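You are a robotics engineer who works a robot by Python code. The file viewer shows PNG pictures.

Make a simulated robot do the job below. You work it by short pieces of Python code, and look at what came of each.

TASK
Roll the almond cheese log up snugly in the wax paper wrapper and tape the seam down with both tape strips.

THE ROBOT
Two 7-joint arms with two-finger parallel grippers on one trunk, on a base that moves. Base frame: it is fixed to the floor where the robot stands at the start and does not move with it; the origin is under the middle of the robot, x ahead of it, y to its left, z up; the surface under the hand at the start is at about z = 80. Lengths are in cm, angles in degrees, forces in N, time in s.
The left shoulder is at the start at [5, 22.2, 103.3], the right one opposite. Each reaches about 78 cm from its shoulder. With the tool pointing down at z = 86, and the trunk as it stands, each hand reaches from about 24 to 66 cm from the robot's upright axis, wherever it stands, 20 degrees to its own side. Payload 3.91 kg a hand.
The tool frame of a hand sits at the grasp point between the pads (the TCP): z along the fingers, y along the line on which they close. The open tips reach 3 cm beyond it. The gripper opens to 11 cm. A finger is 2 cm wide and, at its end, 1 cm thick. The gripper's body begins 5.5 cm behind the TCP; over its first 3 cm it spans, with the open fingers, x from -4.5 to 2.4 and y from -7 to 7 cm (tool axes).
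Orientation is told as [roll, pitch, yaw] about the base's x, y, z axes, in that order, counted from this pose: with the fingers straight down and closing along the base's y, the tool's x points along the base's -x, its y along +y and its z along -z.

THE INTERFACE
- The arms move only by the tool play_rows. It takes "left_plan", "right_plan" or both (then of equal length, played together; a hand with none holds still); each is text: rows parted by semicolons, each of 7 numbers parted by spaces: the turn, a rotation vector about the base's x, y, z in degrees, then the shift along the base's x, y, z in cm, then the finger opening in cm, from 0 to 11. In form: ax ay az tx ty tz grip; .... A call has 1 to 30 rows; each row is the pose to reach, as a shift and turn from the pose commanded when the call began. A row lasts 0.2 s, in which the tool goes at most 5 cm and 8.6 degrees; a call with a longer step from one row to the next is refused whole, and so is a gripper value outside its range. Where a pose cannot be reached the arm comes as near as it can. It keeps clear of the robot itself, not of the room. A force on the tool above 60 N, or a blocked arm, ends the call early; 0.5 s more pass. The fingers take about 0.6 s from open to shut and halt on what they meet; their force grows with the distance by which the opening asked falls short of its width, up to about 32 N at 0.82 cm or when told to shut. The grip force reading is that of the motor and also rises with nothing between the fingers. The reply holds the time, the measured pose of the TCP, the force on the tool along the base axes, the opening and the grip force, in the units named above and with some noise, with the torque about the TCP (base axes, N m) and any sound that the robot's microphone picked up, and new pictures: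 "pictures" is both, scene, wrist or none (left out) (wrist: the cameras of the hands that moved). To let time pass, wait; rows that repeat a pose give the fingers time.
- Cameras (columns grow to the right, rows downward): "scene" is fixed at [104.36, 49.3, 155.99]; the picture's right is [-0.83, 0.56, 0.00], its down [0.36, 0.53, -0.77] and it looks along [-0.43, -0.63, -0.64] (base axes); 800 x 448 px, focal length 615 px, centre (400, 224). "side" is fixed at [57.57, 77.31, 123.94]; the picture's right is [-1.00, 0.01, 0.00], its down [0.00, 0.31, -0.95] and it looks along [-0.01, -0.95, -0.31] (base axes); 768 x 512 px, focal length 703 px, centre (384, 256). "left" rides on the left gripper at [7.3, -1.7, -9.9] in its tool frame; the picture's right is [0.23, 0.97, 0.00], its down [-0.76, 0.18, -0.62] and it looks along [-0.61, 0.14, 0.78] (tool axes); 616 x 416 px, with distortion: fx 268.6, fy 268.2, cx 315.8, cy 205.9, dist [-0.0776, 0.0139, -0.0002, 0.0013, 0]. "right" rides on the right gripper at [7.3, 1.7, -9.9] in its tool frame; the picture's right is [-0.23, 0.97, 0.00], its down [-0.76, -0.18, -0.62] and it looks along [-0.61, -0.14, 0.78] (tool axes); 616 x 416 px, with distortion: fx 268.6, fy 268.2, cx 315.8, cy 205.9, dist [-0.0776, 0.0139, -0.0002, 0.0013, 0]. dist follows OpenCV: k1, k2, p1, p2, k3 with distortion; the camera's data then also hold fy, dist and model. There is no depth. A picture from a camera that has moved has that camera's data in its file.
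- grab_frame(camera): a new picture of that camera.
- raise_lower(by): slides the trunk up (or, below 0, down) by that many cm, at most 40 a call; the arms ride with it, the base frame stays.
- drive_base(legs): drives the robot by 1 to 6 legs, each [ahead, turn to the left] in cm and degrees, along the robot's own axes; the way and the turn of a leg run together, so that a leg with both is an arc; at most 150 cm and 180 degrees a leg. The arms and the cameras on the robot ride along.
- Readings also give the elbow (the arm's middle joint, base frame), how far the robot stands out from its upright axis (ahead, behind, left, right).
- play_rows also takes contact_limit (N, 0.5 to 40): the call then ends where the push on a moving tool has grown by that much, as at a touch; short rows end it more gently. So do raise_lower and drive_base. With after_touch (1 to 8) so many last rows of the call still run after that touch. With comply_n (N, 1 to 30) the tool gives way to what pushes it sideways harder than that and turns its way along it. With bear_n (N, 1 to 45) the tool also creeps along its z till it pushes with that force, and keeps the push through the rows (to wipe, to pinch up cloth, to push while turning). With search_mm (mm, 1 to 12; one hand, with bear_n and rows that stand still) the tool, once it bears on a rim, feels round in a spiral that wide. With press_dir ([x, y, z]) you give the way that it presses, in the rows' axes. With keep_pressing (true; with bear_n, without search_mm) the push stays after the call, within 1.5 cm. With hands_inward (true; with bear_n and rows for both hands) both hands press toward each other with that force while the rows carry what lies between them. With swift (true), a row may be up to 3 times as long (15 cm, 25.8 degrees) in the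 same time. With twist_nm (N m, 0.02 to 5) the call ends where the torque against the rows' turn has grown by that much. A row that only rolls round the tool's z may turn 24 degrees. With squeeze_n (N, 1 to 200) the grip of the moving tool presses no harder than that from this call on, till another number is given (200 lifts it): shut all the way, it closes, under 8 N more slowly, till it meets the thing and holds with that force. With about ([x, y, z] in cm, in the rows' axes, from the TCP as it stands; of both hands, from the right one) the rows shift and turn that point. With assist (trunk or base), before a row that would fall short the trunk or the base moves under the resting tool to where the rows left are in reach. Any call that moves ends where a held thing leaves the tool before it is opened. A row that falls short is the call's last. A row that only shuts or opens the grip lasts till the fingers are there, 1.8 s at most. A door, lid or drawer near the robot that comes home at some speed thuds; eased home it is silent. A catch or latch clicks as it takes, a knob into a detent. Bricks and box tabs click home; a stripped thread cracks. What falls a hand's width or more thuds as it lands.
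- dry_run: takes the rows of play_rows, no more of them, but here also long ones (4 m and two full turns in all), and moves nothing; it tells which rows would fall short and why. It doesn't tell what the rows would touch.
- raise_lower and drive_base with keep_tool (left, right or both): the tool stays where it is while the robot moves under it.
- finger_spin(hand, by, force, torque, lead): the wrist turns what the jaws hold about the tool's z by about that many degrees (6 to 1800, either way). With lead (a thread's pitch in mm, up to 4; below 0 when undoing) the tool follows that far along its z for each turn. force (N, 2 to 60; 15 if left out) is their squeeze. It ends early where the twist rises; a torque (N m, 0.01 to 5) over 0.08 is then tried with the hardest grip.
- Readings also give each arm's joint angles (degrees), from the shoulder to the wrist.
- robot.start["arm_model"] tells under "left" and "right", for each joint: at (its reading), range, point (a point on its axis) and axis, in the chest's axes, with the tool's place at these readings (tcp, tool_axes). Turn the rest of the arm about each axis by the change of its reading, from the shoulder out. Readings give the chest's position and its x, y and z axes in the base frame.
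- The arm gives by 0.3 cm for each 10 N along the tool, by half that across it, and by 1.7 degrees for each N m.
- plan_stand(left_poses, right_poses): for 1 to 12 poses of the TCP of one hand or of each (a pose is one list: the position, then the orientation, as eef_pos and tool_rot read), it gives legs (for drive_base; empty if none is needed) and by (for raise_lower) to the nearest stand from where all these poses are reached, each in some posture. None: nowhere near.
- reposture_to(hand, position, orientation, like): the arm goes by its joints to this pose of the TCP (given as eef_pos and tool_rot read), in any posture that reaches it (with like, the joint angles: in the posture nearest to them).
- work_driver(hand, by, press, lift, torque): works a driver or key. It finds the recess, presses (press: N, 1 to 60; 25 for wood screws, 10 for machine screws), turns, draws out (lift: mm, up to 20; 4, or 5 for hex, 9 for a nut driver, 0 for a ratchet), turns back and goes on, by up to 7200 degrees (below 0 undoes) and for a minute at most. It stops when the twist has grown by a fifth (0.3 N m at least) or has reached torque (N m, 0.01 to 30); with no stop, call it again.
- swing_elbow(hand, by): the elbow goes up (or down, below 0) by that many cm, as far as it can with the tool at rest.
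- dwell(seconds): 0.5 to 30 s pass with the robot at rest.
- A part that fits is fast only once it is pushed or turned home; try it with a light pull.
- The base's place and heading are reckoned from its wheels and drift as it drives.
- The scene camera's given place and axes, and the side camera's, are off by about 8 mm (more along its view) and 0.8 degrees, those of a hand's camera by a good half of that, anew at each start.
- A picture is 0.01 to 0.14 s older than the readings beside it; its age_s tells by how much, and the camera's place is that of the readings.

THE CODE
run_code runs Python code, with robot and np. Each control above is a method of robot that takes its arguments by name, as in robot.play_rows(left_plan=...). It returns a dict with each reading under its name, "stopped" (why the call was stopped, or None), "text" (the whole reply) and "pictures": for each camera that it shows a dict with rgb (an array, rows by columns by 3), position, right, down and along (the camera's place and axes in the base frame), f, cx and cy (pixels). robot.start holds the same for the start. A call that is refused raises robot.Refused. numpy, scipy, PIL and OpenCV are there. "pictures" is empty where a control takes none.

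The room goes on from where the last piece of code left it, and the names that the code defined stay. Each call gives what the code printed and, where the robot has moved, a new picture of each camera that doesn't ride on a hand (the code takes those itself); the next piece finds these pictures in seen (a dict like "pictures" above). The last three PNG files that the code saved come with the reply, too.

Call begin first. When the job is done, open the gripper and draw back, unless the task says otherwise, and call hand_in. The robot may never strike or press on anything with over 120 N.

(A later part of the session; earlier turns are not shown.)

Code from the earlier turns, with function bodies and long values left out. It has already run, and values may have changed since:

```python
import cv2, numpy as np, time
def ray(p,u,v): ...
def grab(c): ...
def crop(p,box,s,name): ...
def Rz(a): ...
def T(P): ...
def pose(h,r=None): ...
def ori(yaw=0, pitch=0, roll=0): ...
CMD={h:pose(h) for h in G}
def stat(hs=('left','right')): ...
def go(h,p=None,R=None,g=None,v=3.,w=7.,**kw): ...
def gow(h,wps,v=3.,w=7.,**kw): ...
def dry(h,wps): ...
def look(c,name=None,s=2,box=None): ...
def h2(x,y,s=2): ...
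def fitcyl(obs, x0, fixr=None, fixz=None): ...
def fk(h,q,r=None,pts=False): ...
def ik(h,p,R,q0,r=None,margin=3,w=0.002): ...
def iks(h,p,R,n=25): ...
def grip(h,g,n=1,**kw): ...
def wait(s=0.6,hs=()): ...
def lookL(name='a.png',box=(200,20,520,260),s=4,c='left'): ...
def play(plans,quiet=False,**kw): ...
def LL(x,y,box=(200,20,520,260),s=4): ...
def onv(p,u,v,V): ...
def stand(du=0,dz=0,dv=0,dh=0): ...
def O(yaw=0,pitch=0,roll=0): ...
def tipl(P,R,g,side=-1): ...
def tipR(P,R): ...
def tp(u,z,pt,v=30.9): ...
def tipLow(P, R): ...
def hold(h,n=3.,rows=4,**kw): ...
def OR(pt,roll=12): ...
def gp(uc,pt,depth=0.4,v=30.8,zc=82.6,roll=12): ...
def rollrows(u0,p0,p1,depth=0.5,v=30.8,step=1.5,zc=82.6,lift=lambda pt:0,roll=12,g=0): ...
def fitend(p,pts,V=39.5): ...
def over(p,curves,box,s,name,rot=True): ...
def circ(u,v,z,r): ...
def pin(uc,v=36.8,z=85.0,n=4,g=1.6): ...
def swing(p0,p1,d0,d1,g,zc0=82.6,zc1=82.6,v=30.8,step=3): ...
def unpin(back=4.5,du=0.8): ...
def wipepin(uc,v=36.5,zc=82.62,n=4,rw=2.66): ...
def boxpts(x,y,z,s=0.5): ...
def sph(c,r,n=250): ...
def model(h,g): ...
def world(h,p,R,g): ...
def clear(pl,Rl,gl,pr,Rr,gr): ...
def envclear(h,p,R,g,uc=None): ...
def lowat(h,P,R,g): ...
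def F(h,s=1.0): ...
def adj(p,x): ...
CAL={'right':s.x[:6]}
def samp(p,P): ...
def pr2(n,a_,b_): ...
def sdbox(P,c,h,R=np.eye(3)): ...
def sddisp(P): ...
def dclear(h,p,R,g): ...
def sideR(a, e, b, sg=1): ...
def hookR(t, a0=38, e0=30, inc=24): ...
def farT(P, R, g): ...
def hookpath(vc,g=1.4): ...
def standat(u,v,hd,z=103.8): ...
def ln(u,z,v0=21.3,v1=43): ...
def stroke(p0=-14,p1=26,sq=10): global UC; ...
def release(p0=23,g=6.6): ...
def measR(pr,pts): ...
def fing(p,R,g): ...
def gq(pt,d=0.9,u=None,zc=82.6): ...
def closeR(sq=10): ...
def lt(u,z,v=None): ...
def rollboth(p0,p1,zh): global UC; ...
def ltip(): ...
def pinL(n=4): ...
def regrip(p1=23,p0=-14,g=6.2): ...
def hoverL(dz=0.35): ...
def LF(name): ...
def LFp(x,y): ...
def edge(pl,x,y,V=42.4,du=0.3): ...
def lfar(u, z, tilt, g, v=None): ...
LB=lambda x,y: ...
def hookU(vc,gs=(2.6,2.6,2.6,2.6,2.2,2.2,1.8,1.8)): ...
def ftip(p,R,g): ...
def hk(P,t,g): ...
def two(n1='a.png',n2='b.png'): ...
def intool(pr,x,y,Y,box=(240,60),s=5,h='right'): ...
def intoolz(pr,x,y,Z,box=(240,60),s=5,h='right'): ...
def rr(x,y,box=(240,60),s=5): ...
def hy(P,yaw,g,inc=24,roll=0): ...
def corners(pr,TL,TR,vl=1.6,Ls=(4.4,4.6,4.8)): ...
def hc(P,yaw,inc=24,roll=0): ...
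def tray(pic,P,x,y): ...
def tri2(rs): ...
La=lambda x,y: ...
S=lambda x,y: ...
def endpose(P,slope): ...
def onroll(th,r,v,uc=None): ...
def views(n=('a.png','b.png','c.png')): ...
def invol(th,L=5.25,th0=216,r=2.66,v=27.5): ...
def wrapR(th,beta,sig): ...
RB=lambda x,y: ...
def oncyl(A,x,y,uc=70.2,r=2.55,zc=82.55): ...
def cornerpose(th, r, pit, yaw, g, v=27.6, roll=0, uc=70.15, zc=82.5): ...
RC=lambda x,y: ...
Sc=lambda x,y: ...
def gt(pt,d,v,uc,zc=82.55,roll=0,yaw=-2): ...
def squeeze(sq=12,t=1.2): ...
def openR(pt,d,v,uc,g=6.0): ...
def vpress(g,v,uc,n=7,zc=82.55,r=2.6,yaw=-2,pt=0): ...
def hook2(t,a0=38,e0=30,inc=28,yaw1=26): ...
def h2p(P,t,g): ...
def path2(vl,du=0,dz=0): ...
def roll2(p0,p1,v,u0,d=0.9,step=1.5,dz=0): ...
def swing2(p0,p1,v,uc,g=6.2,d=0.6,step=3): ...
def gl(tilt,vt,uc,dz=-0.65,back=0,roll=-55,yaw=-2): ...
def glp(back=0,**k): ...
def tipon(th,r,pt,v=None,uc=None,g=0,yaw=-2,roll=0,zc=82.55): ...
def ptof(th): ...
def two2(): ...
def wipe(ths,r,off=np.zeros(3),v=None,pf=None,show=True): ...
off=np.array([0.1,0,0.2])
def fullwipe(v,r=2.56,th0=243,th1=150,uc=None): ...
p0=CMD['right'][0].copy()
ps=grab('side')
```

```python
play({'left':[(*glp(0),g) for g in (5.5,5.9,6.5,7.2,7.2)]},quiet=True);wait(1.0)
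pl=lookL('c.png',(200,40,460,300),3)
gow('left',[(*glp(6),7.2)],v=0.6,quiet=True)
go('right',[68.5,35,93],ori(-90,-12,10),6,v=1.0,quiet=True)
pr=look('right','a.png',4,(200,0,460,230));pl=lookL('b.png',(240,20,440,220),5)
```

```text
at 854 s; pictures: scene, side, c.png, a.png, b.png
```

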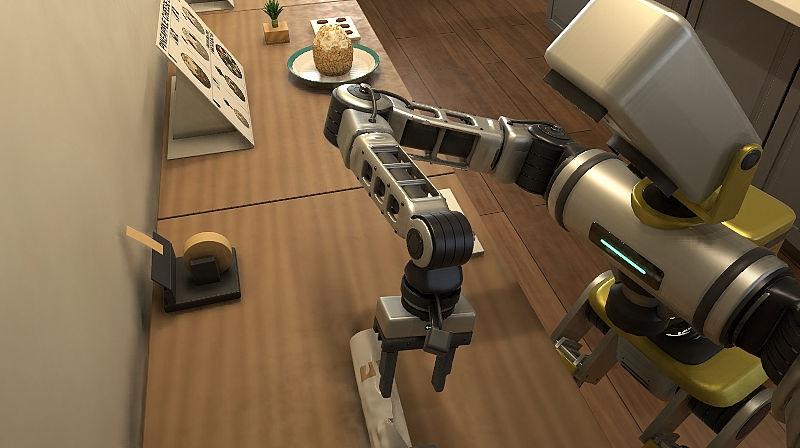

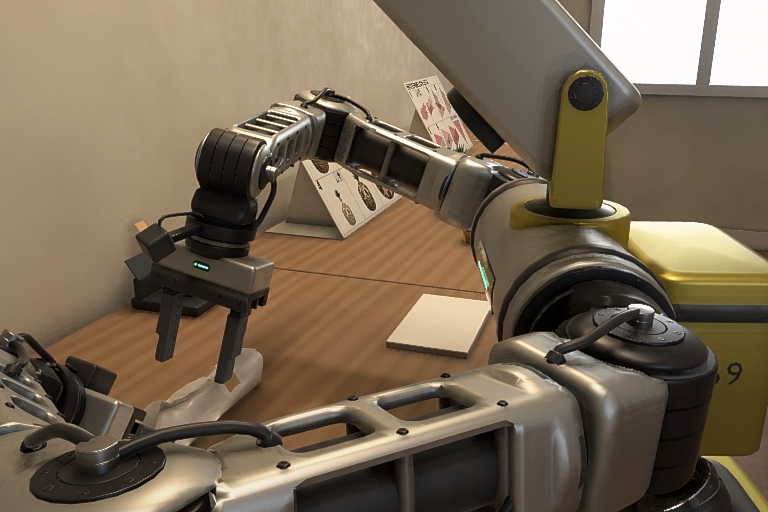

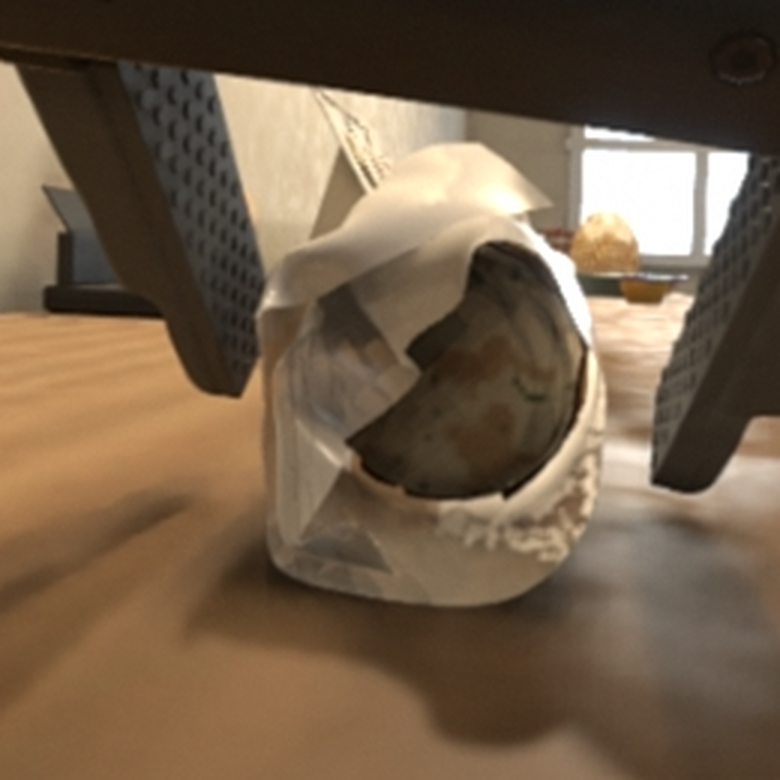

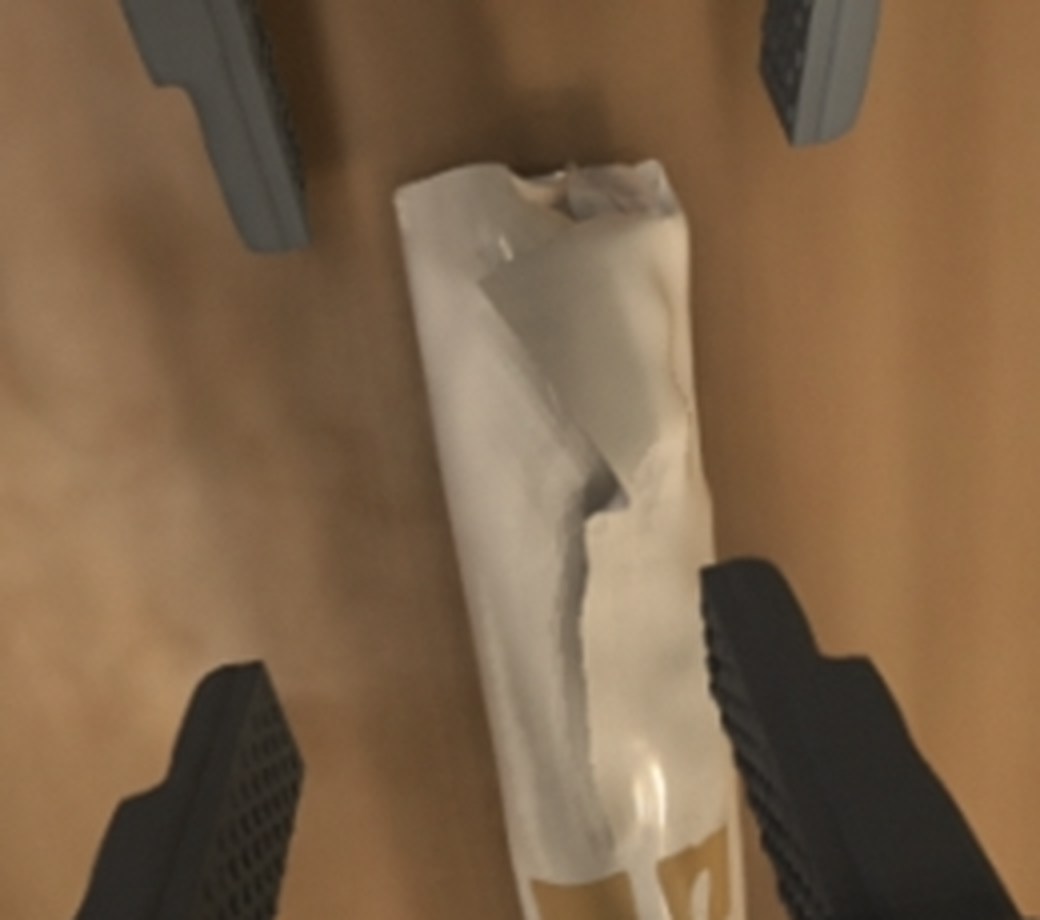

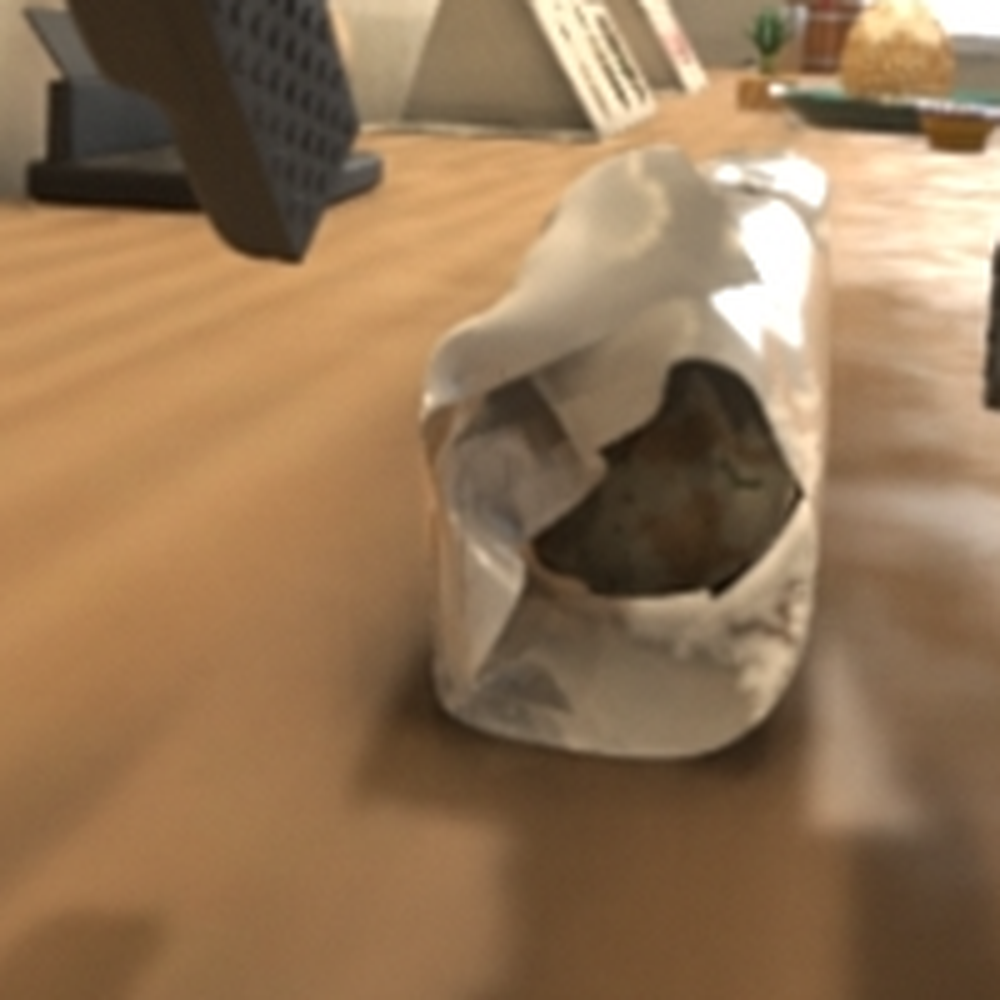

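```python
go('left',[72.2,50,92],ori(-90,0,-45),7,v=1.5,quiet=True)
VW=[]
for k,(P,R) in enumerate([([66.5,33.5,88.5],ori(-90,-24,8)),([72.3,33.5,90],ori(-90,0,8)),([78.5,33.5,88.5],ori(-90,35,8))]):
    print(clear(*CMD['left'],7,np.array(P),R,9),dclear('right',np.array(P),R,9))
    go('right',[CMD['right'][0][0]*.5+P[0]*.5,33.5,94],None,9,v=2,quiet=True)
    go('right',P,R,9,v=1.5,quiet=True) if min(np.hypot(*(world('right',np.array(P),R,9)[0][:,[0,2]]-[72.3,82.55]).T))>4.2 else go('right',np.array(P)-2.5*R[:,2],R,9,v=1.5,quiet=True)
    wait(0.5);pr=look('right','abc'[k]+'.png',4,(200,0,460,230));VW.append(adj(pr,CAL['right']));stat(['right'])
```

```text
10.12 [33.96 37.21 34.28 36.13 10.88]
right p [66.48 33.34 88.28] z [ 0.39  0.14 -0.91] y [ 0.92 -0.    0.4 ] F [0.12 0.57 0.1 ] gap 9.02 gf 0.0 err [-0.02 -0.16 -0.22] q [ 110   29 -101  128 -102   81   26]
9.1 [28.45 28.85 31.8  31.88 15.1 ]
right p [72.13 33.36 89.71] z [-0.01  0.14 -0.99] y [ 1.   -0.   -0.01] F [0.15 0.48 0.2 ] gap 9.02 gf 0.0 err [-0.17 -0.14 -0.29] q [104  32 -95 102 -77  82  -4]
11.72 [20.13 12.66 28.85 27.09  9.46]
right p [78.58 33.41 88.33] z [-0.57  0.14 -0.81] y [ 0.81 -0.   -0.58] F [-0.08 -0.98 -0.2 ] gap 9.02 gf 0.2 err [ 0.08 -0.09 -0.17] q [ 92  18 -91  52 -55 106 -32]
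at 865 s; pictures: scene, side, a.png, b.png, c.png
```

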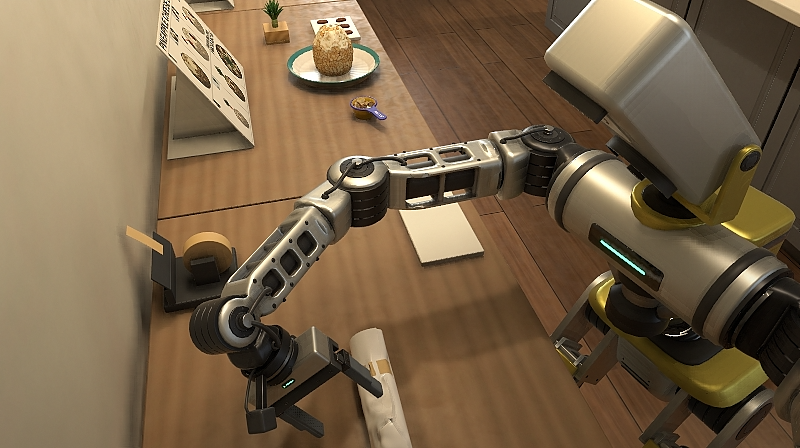

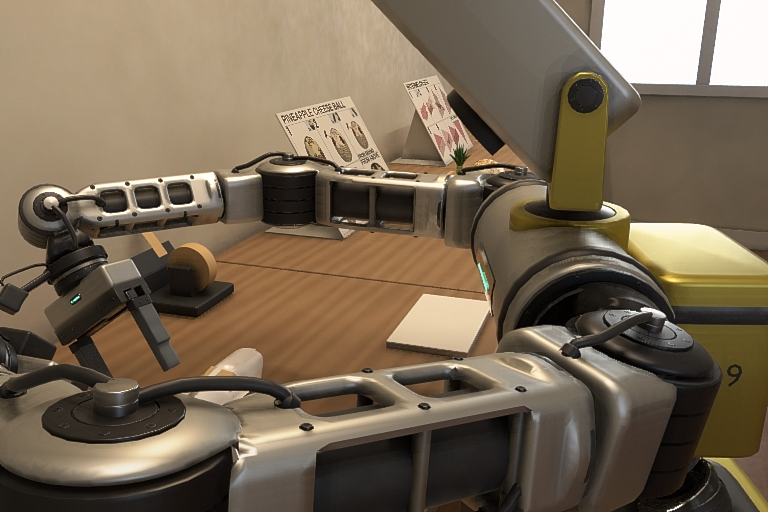

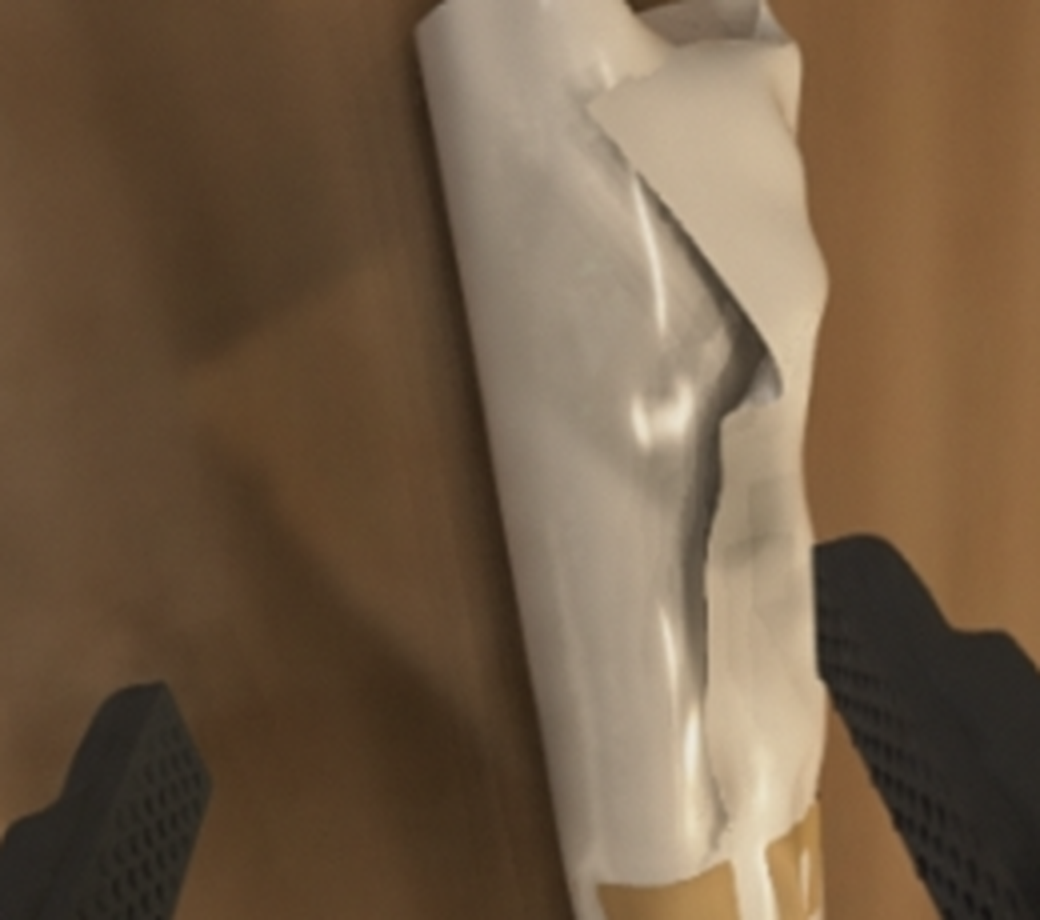

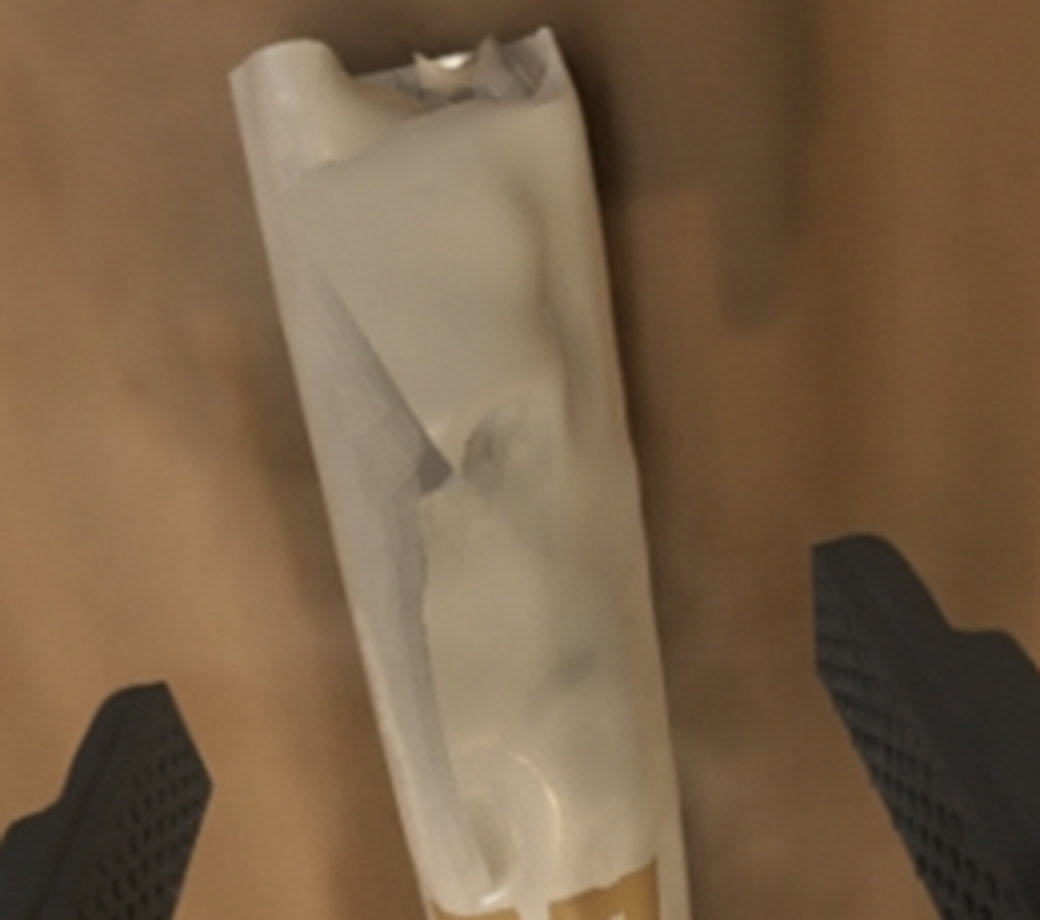

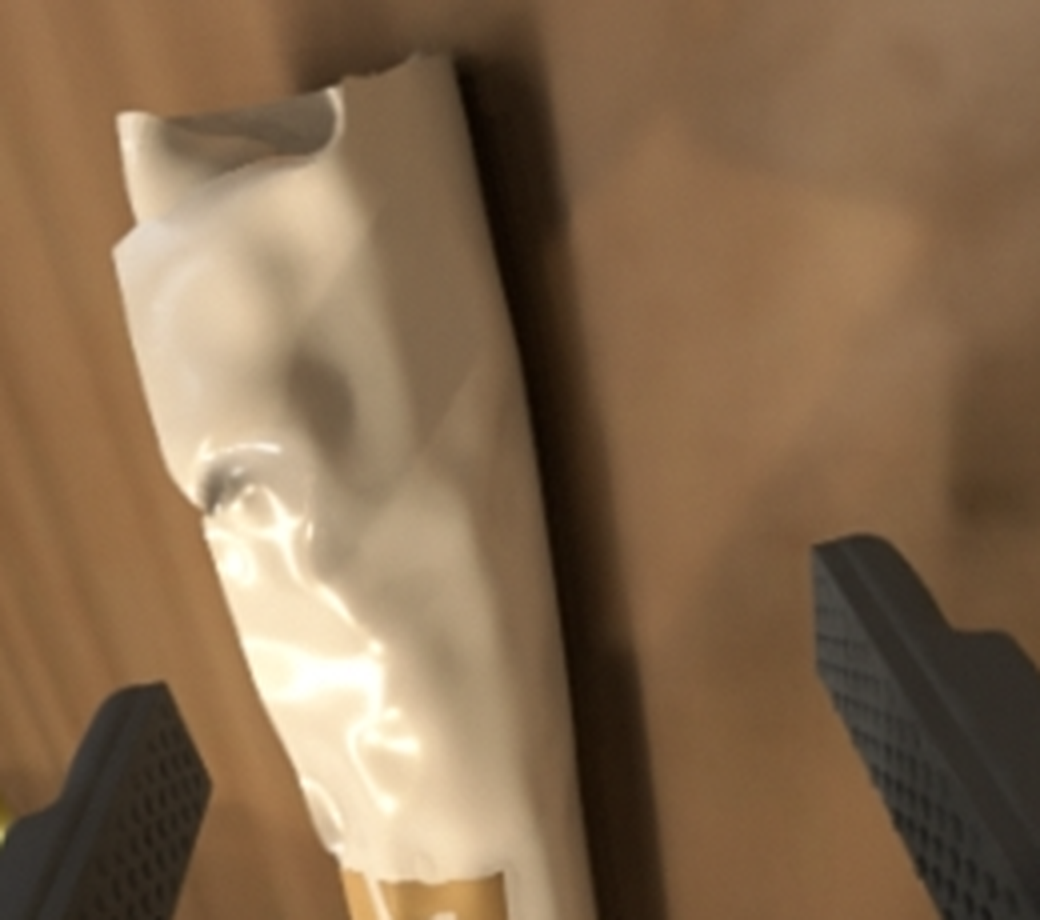

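```python
def px(x,y,s=4,b=(200,0)): return b[0]+(x+.5)/s-.5,b[1]+(y+.5)/s-.5
def trip(obs):
    rs=[]
    for A,x,y in obs:
        o,r=ray(A,*px(x,y));rs.append((T(o),T(r)))
    X,e=tri2(rs);du=X[0]-(72.25+0.035*(X[1]-34.8));dz=X[2]-82.55
    return X,e,'r',round(np.hypot(du,dz),2),'th',round(np.degrees(np.arctan2(-du,-dz))%360)
print('corner',trip([(VW[0],587,107),(VW[2],115,247)]))
print('peak',trip([(VW[0],782,398),(VW[1],455,472),(VW[2],205,510)]))
print('valley',trip([(VW[0],723,418),(VW[1],418,495)]))
print('edge',trip([(VW[0],705,595),(VW[1],424,625)]))
print('end front',trip([(VW[0],797,45),(VW[1],578,95),(VW[2],335,90)]))
for k in range(3):
    cur=[(np.array([[72.25+0.035*(v-34.8)-2.6*np.sin(a),v,82.55-2.6*np.cos(a)] for a in np.radians(np.arange(60,301,10))]),'red') for v in (29,31,33,35,37,38.7,42.4)]
    cur+=[(np.array([[72.25+0.035*(v-34.8)-2.6*np.sin(a),v,82.55-2.6*np.cos(a)] for v in (28,42.4)]),'blue') for a in np.radians([150,180,210])]
    over(VW[k],cur,(200,0,460,230),4,'abc'[k]+'.png',rot=False)
```

```text
corner (array([70.54, 40.13, 85.12]), [0.06, 0.06], 'r', np.float64(3.19), 'th', 144)
peak (array([72.05, 36.34, 86.26]), [0.15, 0.14, 0.02], 'r', np.float64(3.72), 'th', 176)
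valley (array([71.43, 36.13, 85.81]), [0.07, 0.07], 'r', np.float64(3.37), 'th', 165)
edge (array([70.95, 33.93, 85.49]), [0.32, 0.32], 'r', np.float64(3.2), 'th', 157)
end front (array([74.6 , 40.65, 83.91]), [0.32, 0.23, 0.54], 'r', np.float64(2.54), 'th', 238)
at 865 s; pictures: a.png, b.png, c.png
```

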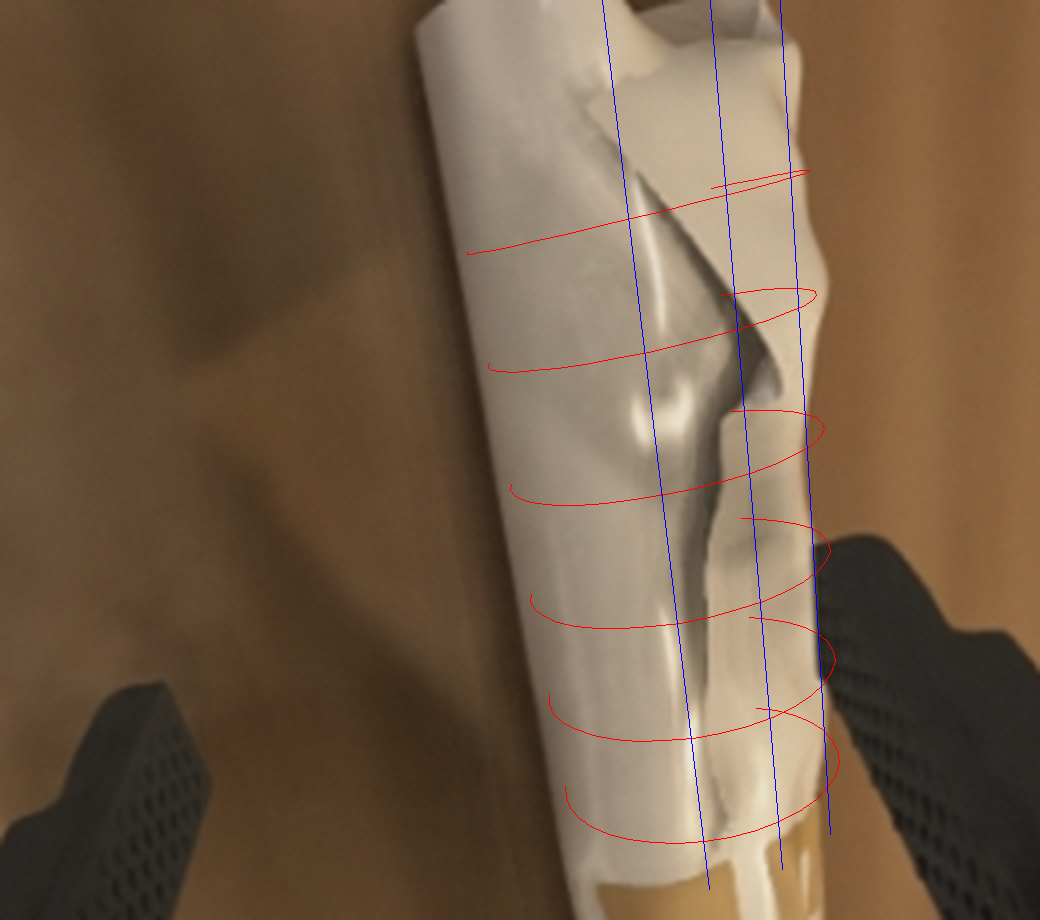

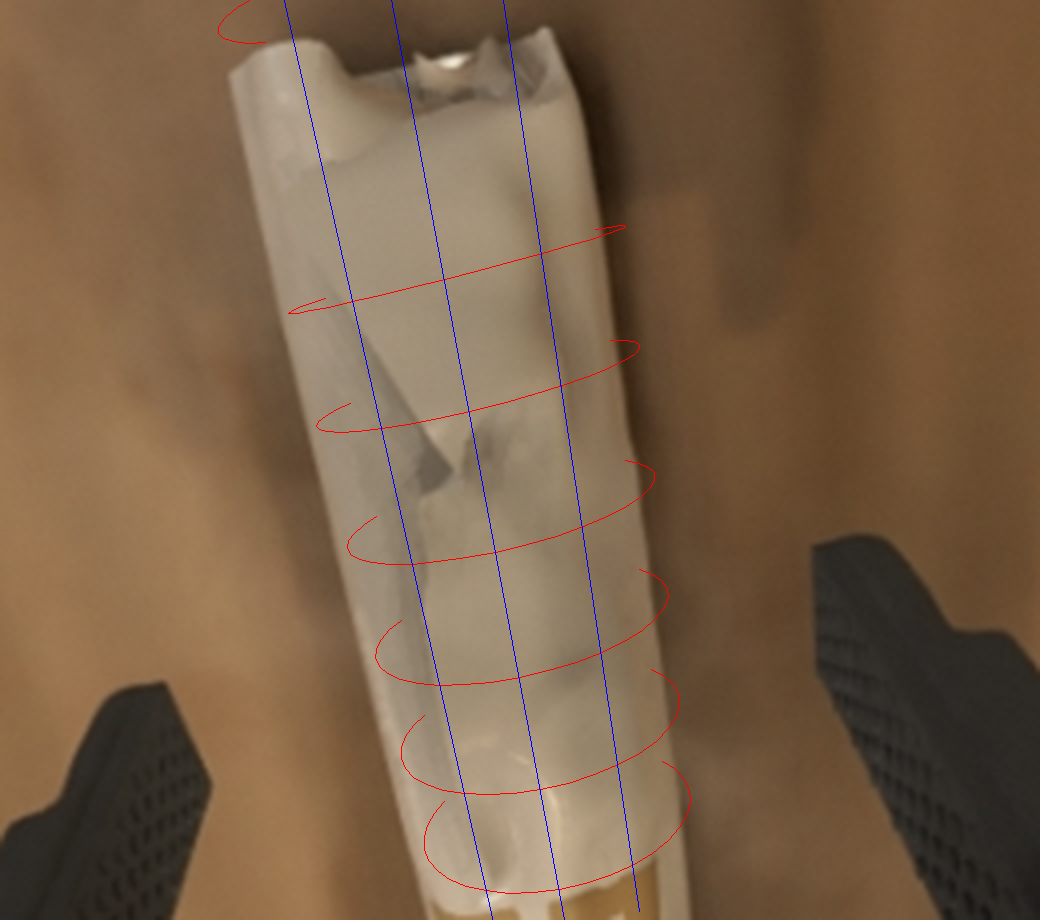

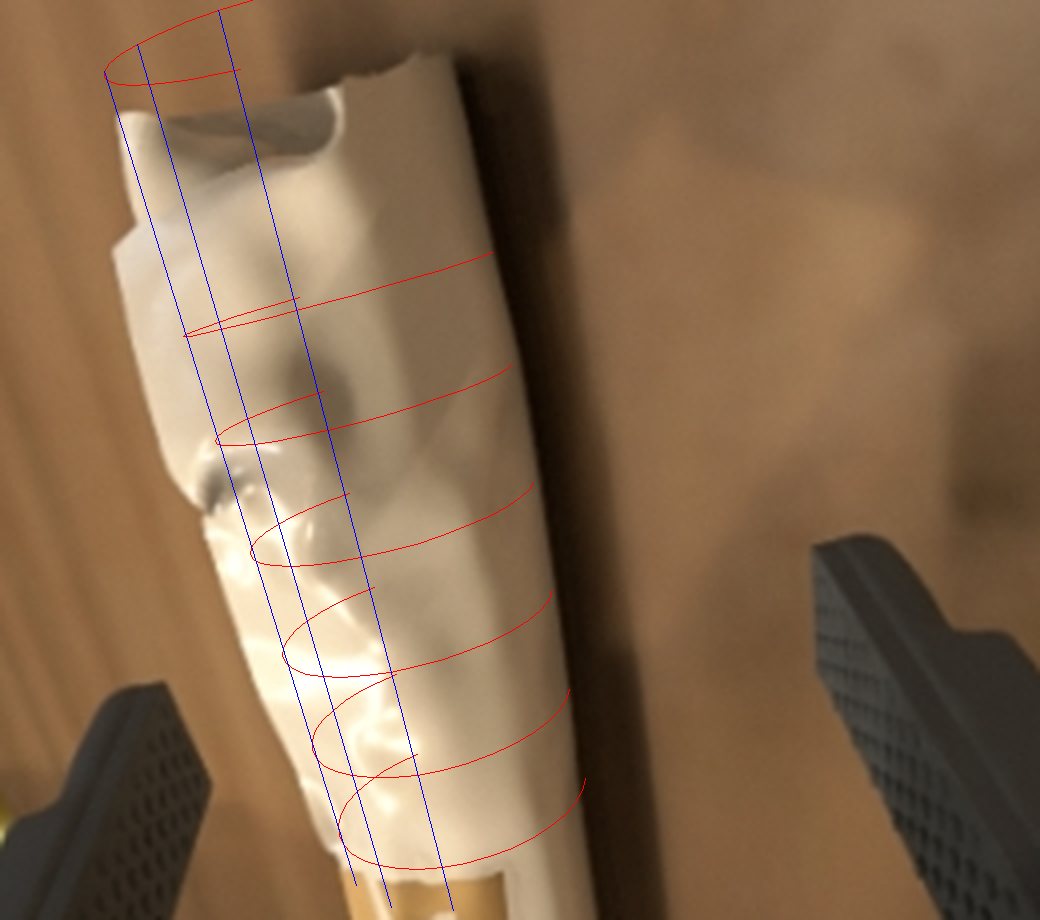

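```python
def uax(v): return UA+0.035*(v-35)
UA=72.03
go('right',[74,30.3,93],ori(-90,10,0),7.5,v=2,quiet=True)
go('right',*gt(0,-4,30.0,uax(30)),7.5,v=1.5,quiet=True)
go('right',*gt(0,0.9,30.0,uax(30)),7.5,v=0.7,quiet=True)
grip('right',6.2,2,quiet=True);squeeze(9)
def ltp(th,r,v,g=0,roll=-50,tilt=None):
    R=Rz(-2)@ori(-90,th-180 if tilt is None else tilt,roll);a=np.radians(th)
    return tipLow([uax(v)-r*np.sin(a),v,82.55-r*np.cos(a)],R),R,g
print(clear(*ltp(175,2.5,37.2),*CMD['right'],5.14))
gow('left',[ltp(175,7,41)],v=1.5,quiet=True)
gow('left',[ltp(175,4.6,37.3)],v=0.7)
pr=look('right','a.png',4,(200,0,460,230));pl=lookL('b.png',(220,40,440,260),5)
```

```text
gap 5.15 gf 5.3 [ 0.13 -0.06  0.2 ] [-0.1  0.6  0.6]
0.67
left p [71.56 38.82 89.67] z [ 0.03 -0.76 -0.65] y [ 1.   -0.03  0.09] F [-0.38 -0.13  0.  ] gap 2.04 gf 0.0 err [ 0.03 -0.14 -0.15] q [  97   30 -101   92  -41   51  111]
at 877 s; pictures: scene, side, a.png, b.png
```

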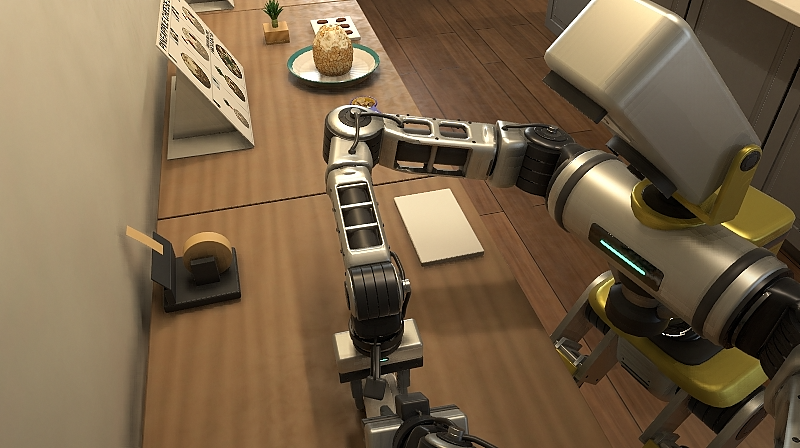

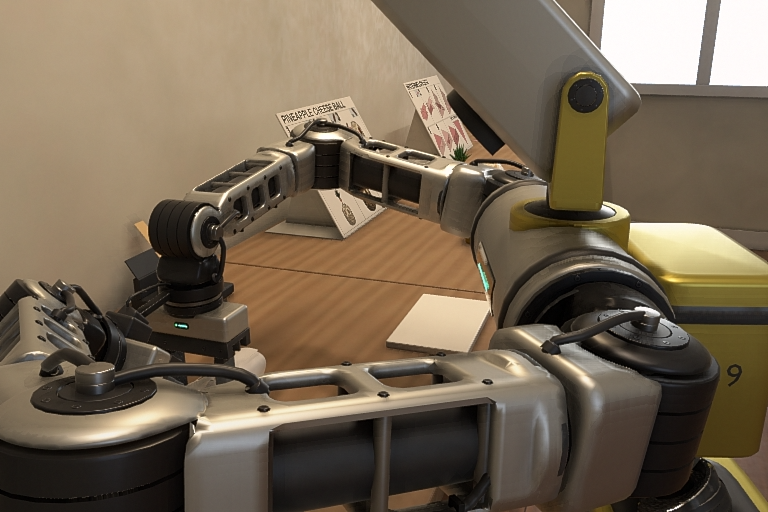

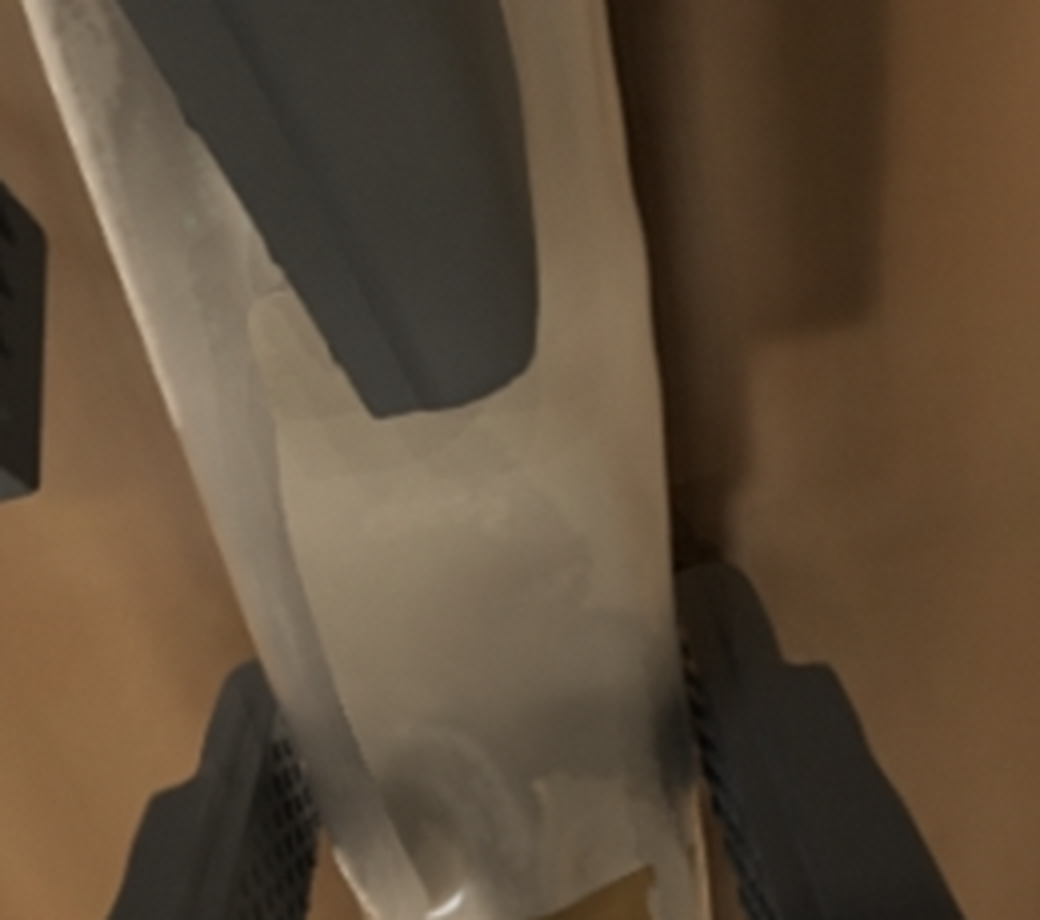

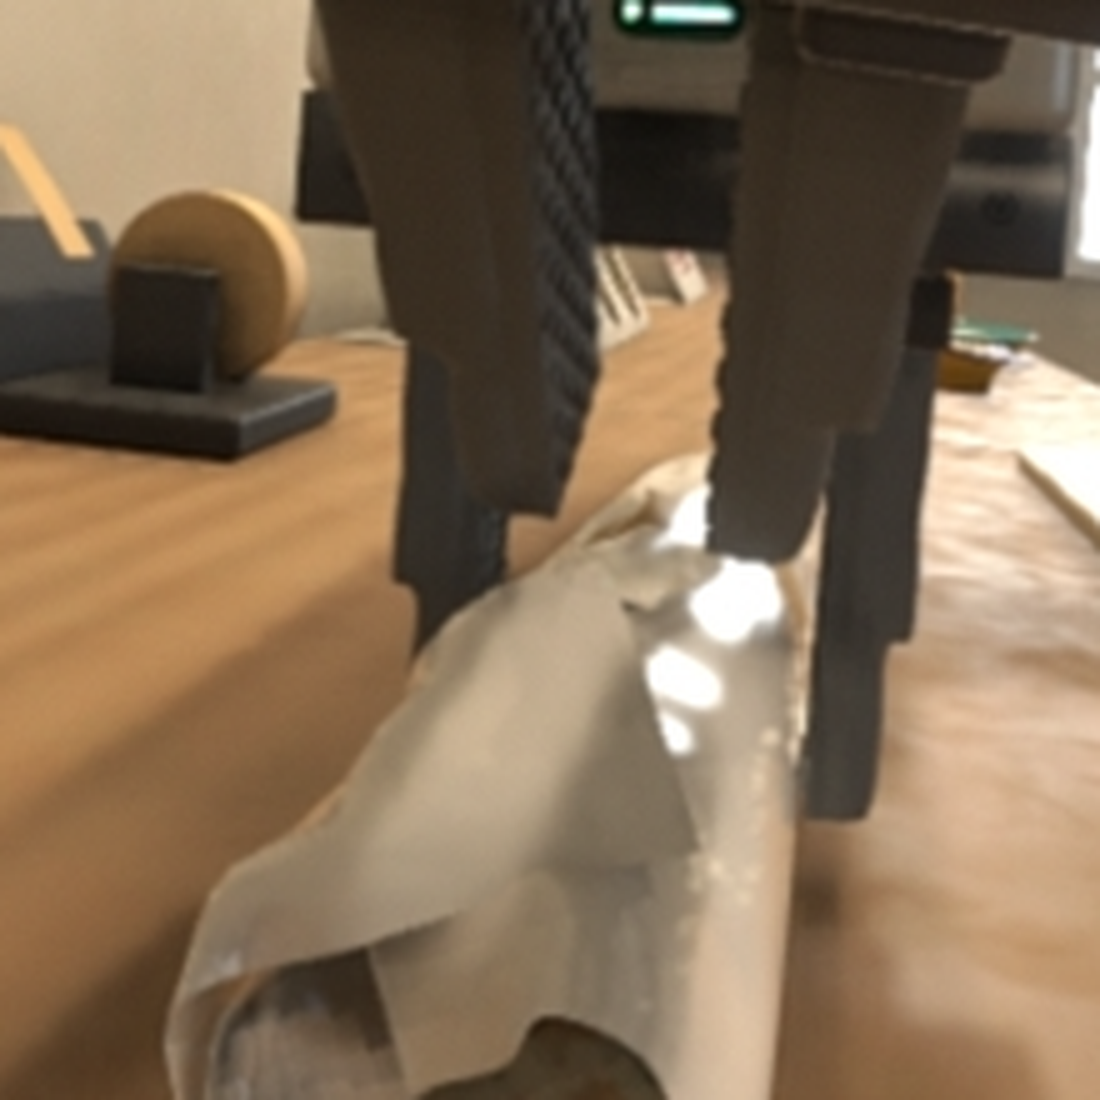

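```python
wait(0.8);stat()
print('now',clear(*pose('left'),0,*pose('right'),5.14))
for r in (4.6,3.5,2.5):
    print(r,[clear(*ltp(175,r,v),*pose('right'),5.14) for v in (37.3,37.8,38.4)],[clear(*ltp(175,r,v,roll=-58),*pose('right'),5.14) for v in (37.3,37.8,38.4)])
print(np.vstack(world('left',*ltp(175,2.5,37.3,roll=-58)))[:,2].min())
pr=look('right','a.png',2);pl=lookL('b.png',(220,40,440,260),5)
```

```text
left p [71.57 38.83 89.65] z [ 0.03 -0.76 -0.65] y [ 1.   -0.03  0.09] F [-0.47 -0.17 -0.3 ] gap 0.01 gf 0.2 err [ 0.04 -0.14 -0.17] q [  97   30 -101   92  -41   51  111]
right p [71.94 30.09 84.5 ] z [-0.01 -0.   -1.  ] y [ 1.   -0.03 -0.01] F [ 0.32  0.   -0.4 ] gap 5.15 gf 5.6 err [ 0.08  0.09 -0.15] q [ 101   34 -101  105  -82   83   -1]
now 0.8
4.6 [np.float64(0.96), np.float64(1.46), np.float64(2.05)] [np.float64(2.09), np.float64(2.46), np.float64(2.75)]
3.5 [np.float64(1.02), np.float64(1.38), np.float64(1.89)] [np.float64(2.05), np.float64(2.5), np.float64(3.06)]
2.5 [np.float64(0.73), np.float64(1.18), np.float64(1.75)] [np.float64(2.0), np.float64(2.48), np.float64(3.06)]
83.81903873848034
at 878 s; pictures: scene, side, a.png, b.png
```

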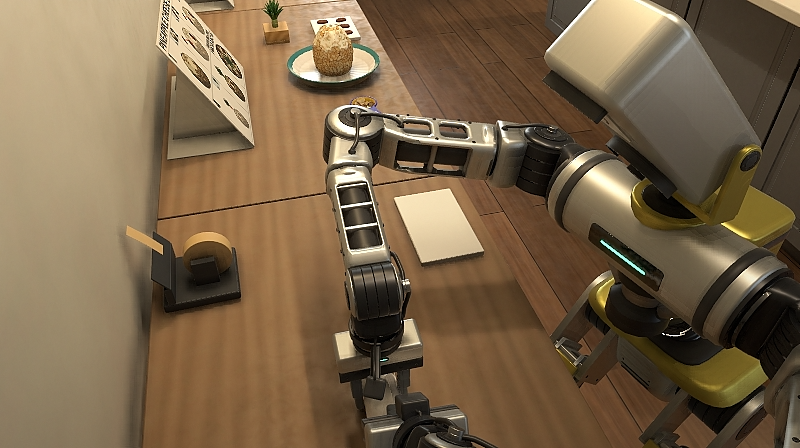

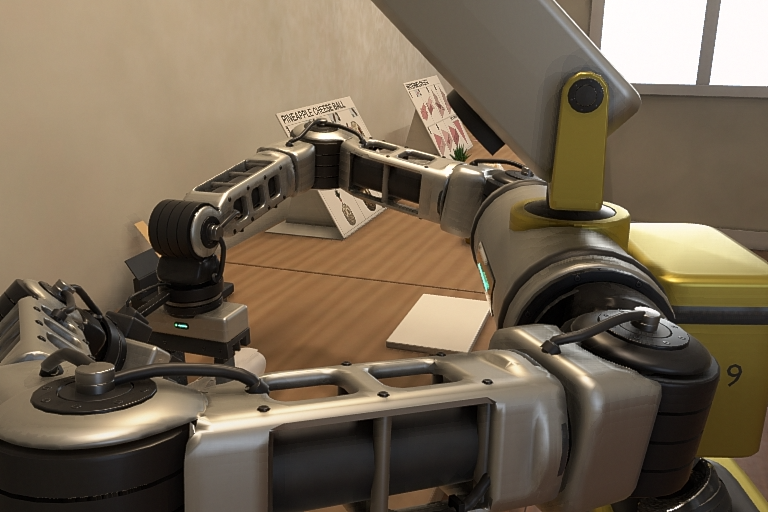

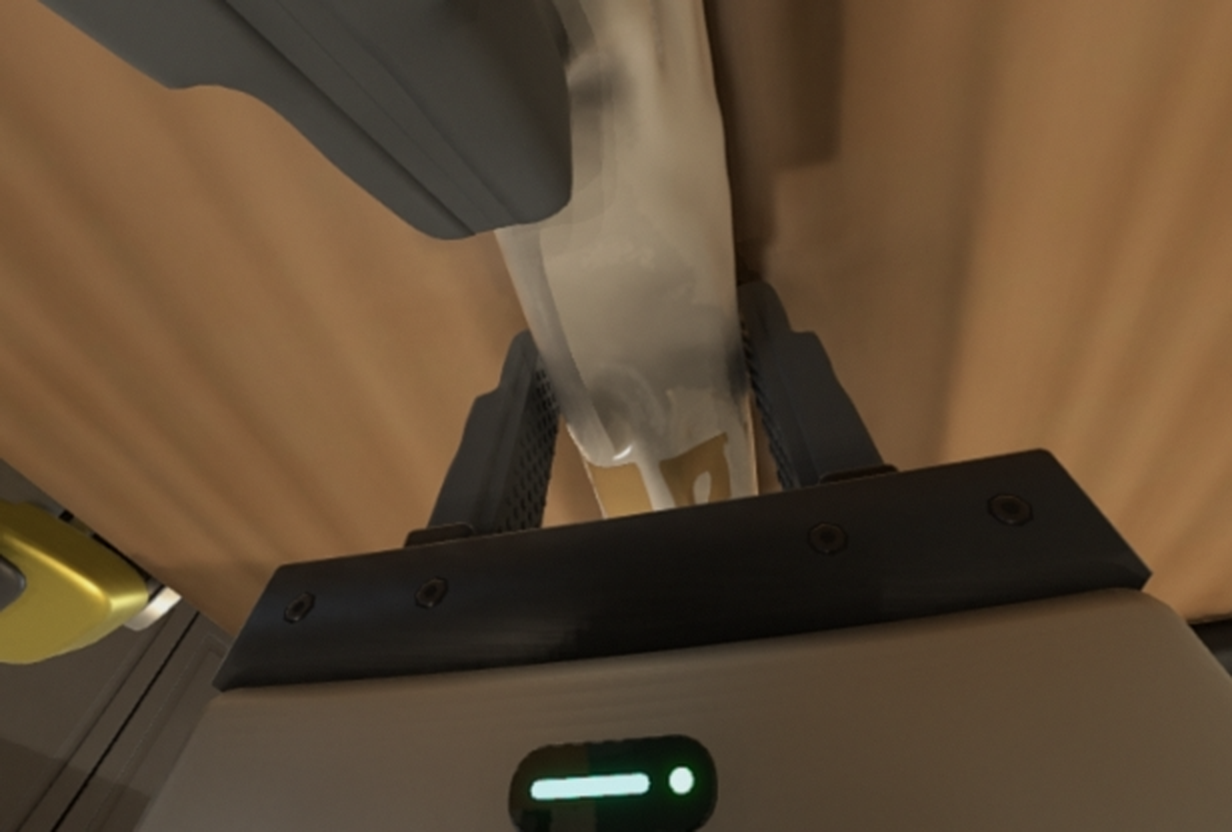

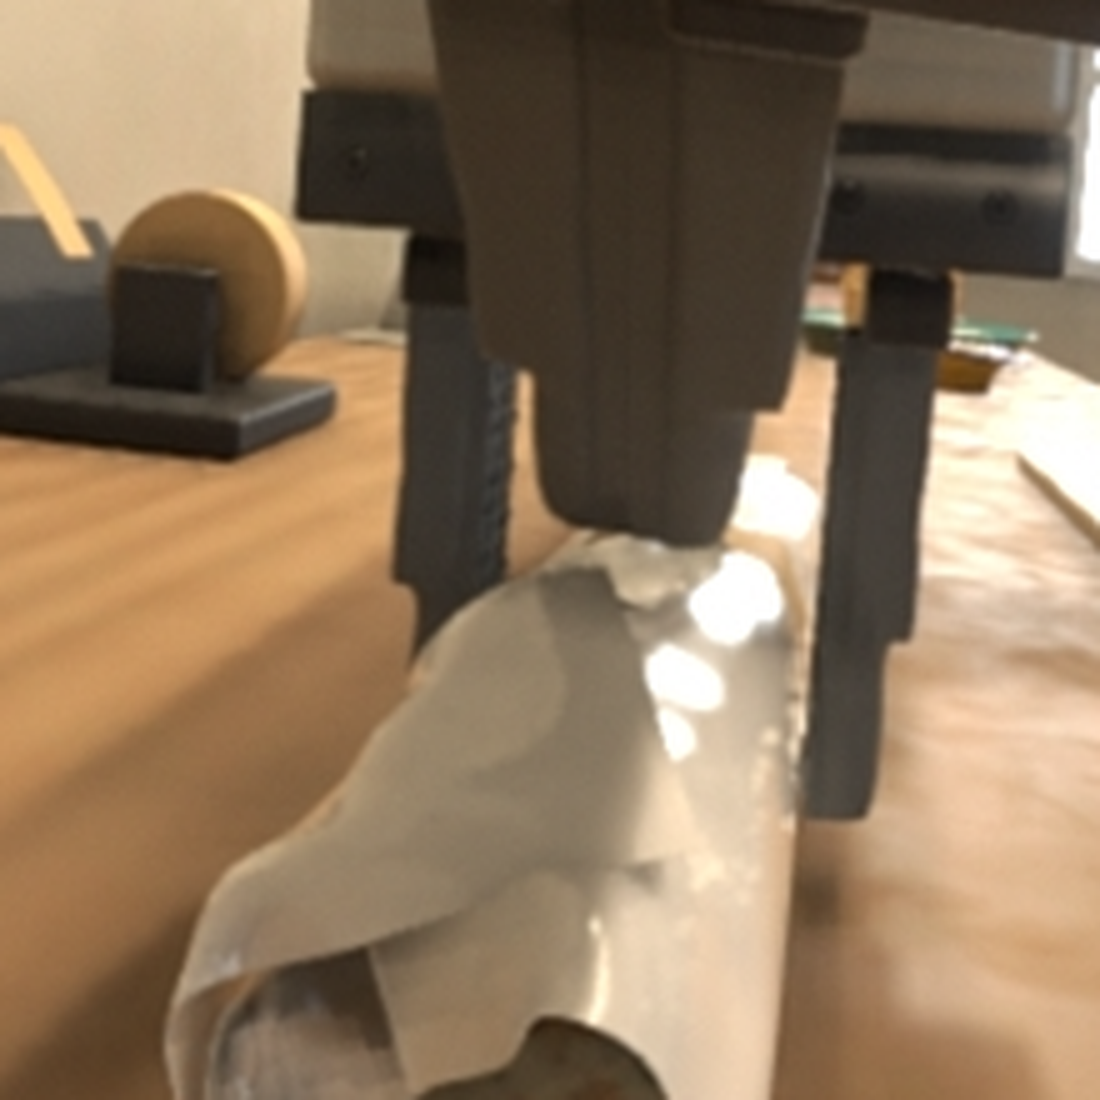

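```python
def lt2(th,r,v): return ltp(th,r,v,roll=-58)
offL=np.array([0,0.12,0.15])
def goL(th,r,v,sp=0.2,**k):
    p,R,g=lt2(th,r,v);go('left',p+offL,R,g,v=sp,quiet=True,**k);rr=wait(0.6);q,Q=pose('left');t=q+3*Q[:,2]+Q[:,0]
    print((th,r,v),'tip',t.round(2),'FL',T(rr['left_wrist_force']),'FR',T(rr['right_wrist_force']))
goL(186,4.6,37.0,0.3)
goL(186,3.6,37.0)
pl=lookL('c.png',(220,40,440,260),4)
goL(186,2.9,37.3)
pr=look('right','a.png',4,(200,0,460,230));pl=lookL('b.png',(220,40,440,260),5)
```

```text
(186, 4.6, 37.0) tip [72.65 36.93 87.13] FL [ 0.22 -0.03  0.3 ] FR [0.65 0.86 0.1 ]
(186, 3.6, 37.0) tip [72.48 37.03 86.3 ] FL [-0.6 -0.1  0.7] FR [ 0.23 -0.66 -0.8 ]
(186, 2.9, 37.3) tip [72.3  37.22 85.41] FL [-0.16 -0.16 -0.3 ] FR [0.21 0.6  0.4 ]
at 884 s; pictures: scene, side, c.png, a.png, b.png
```

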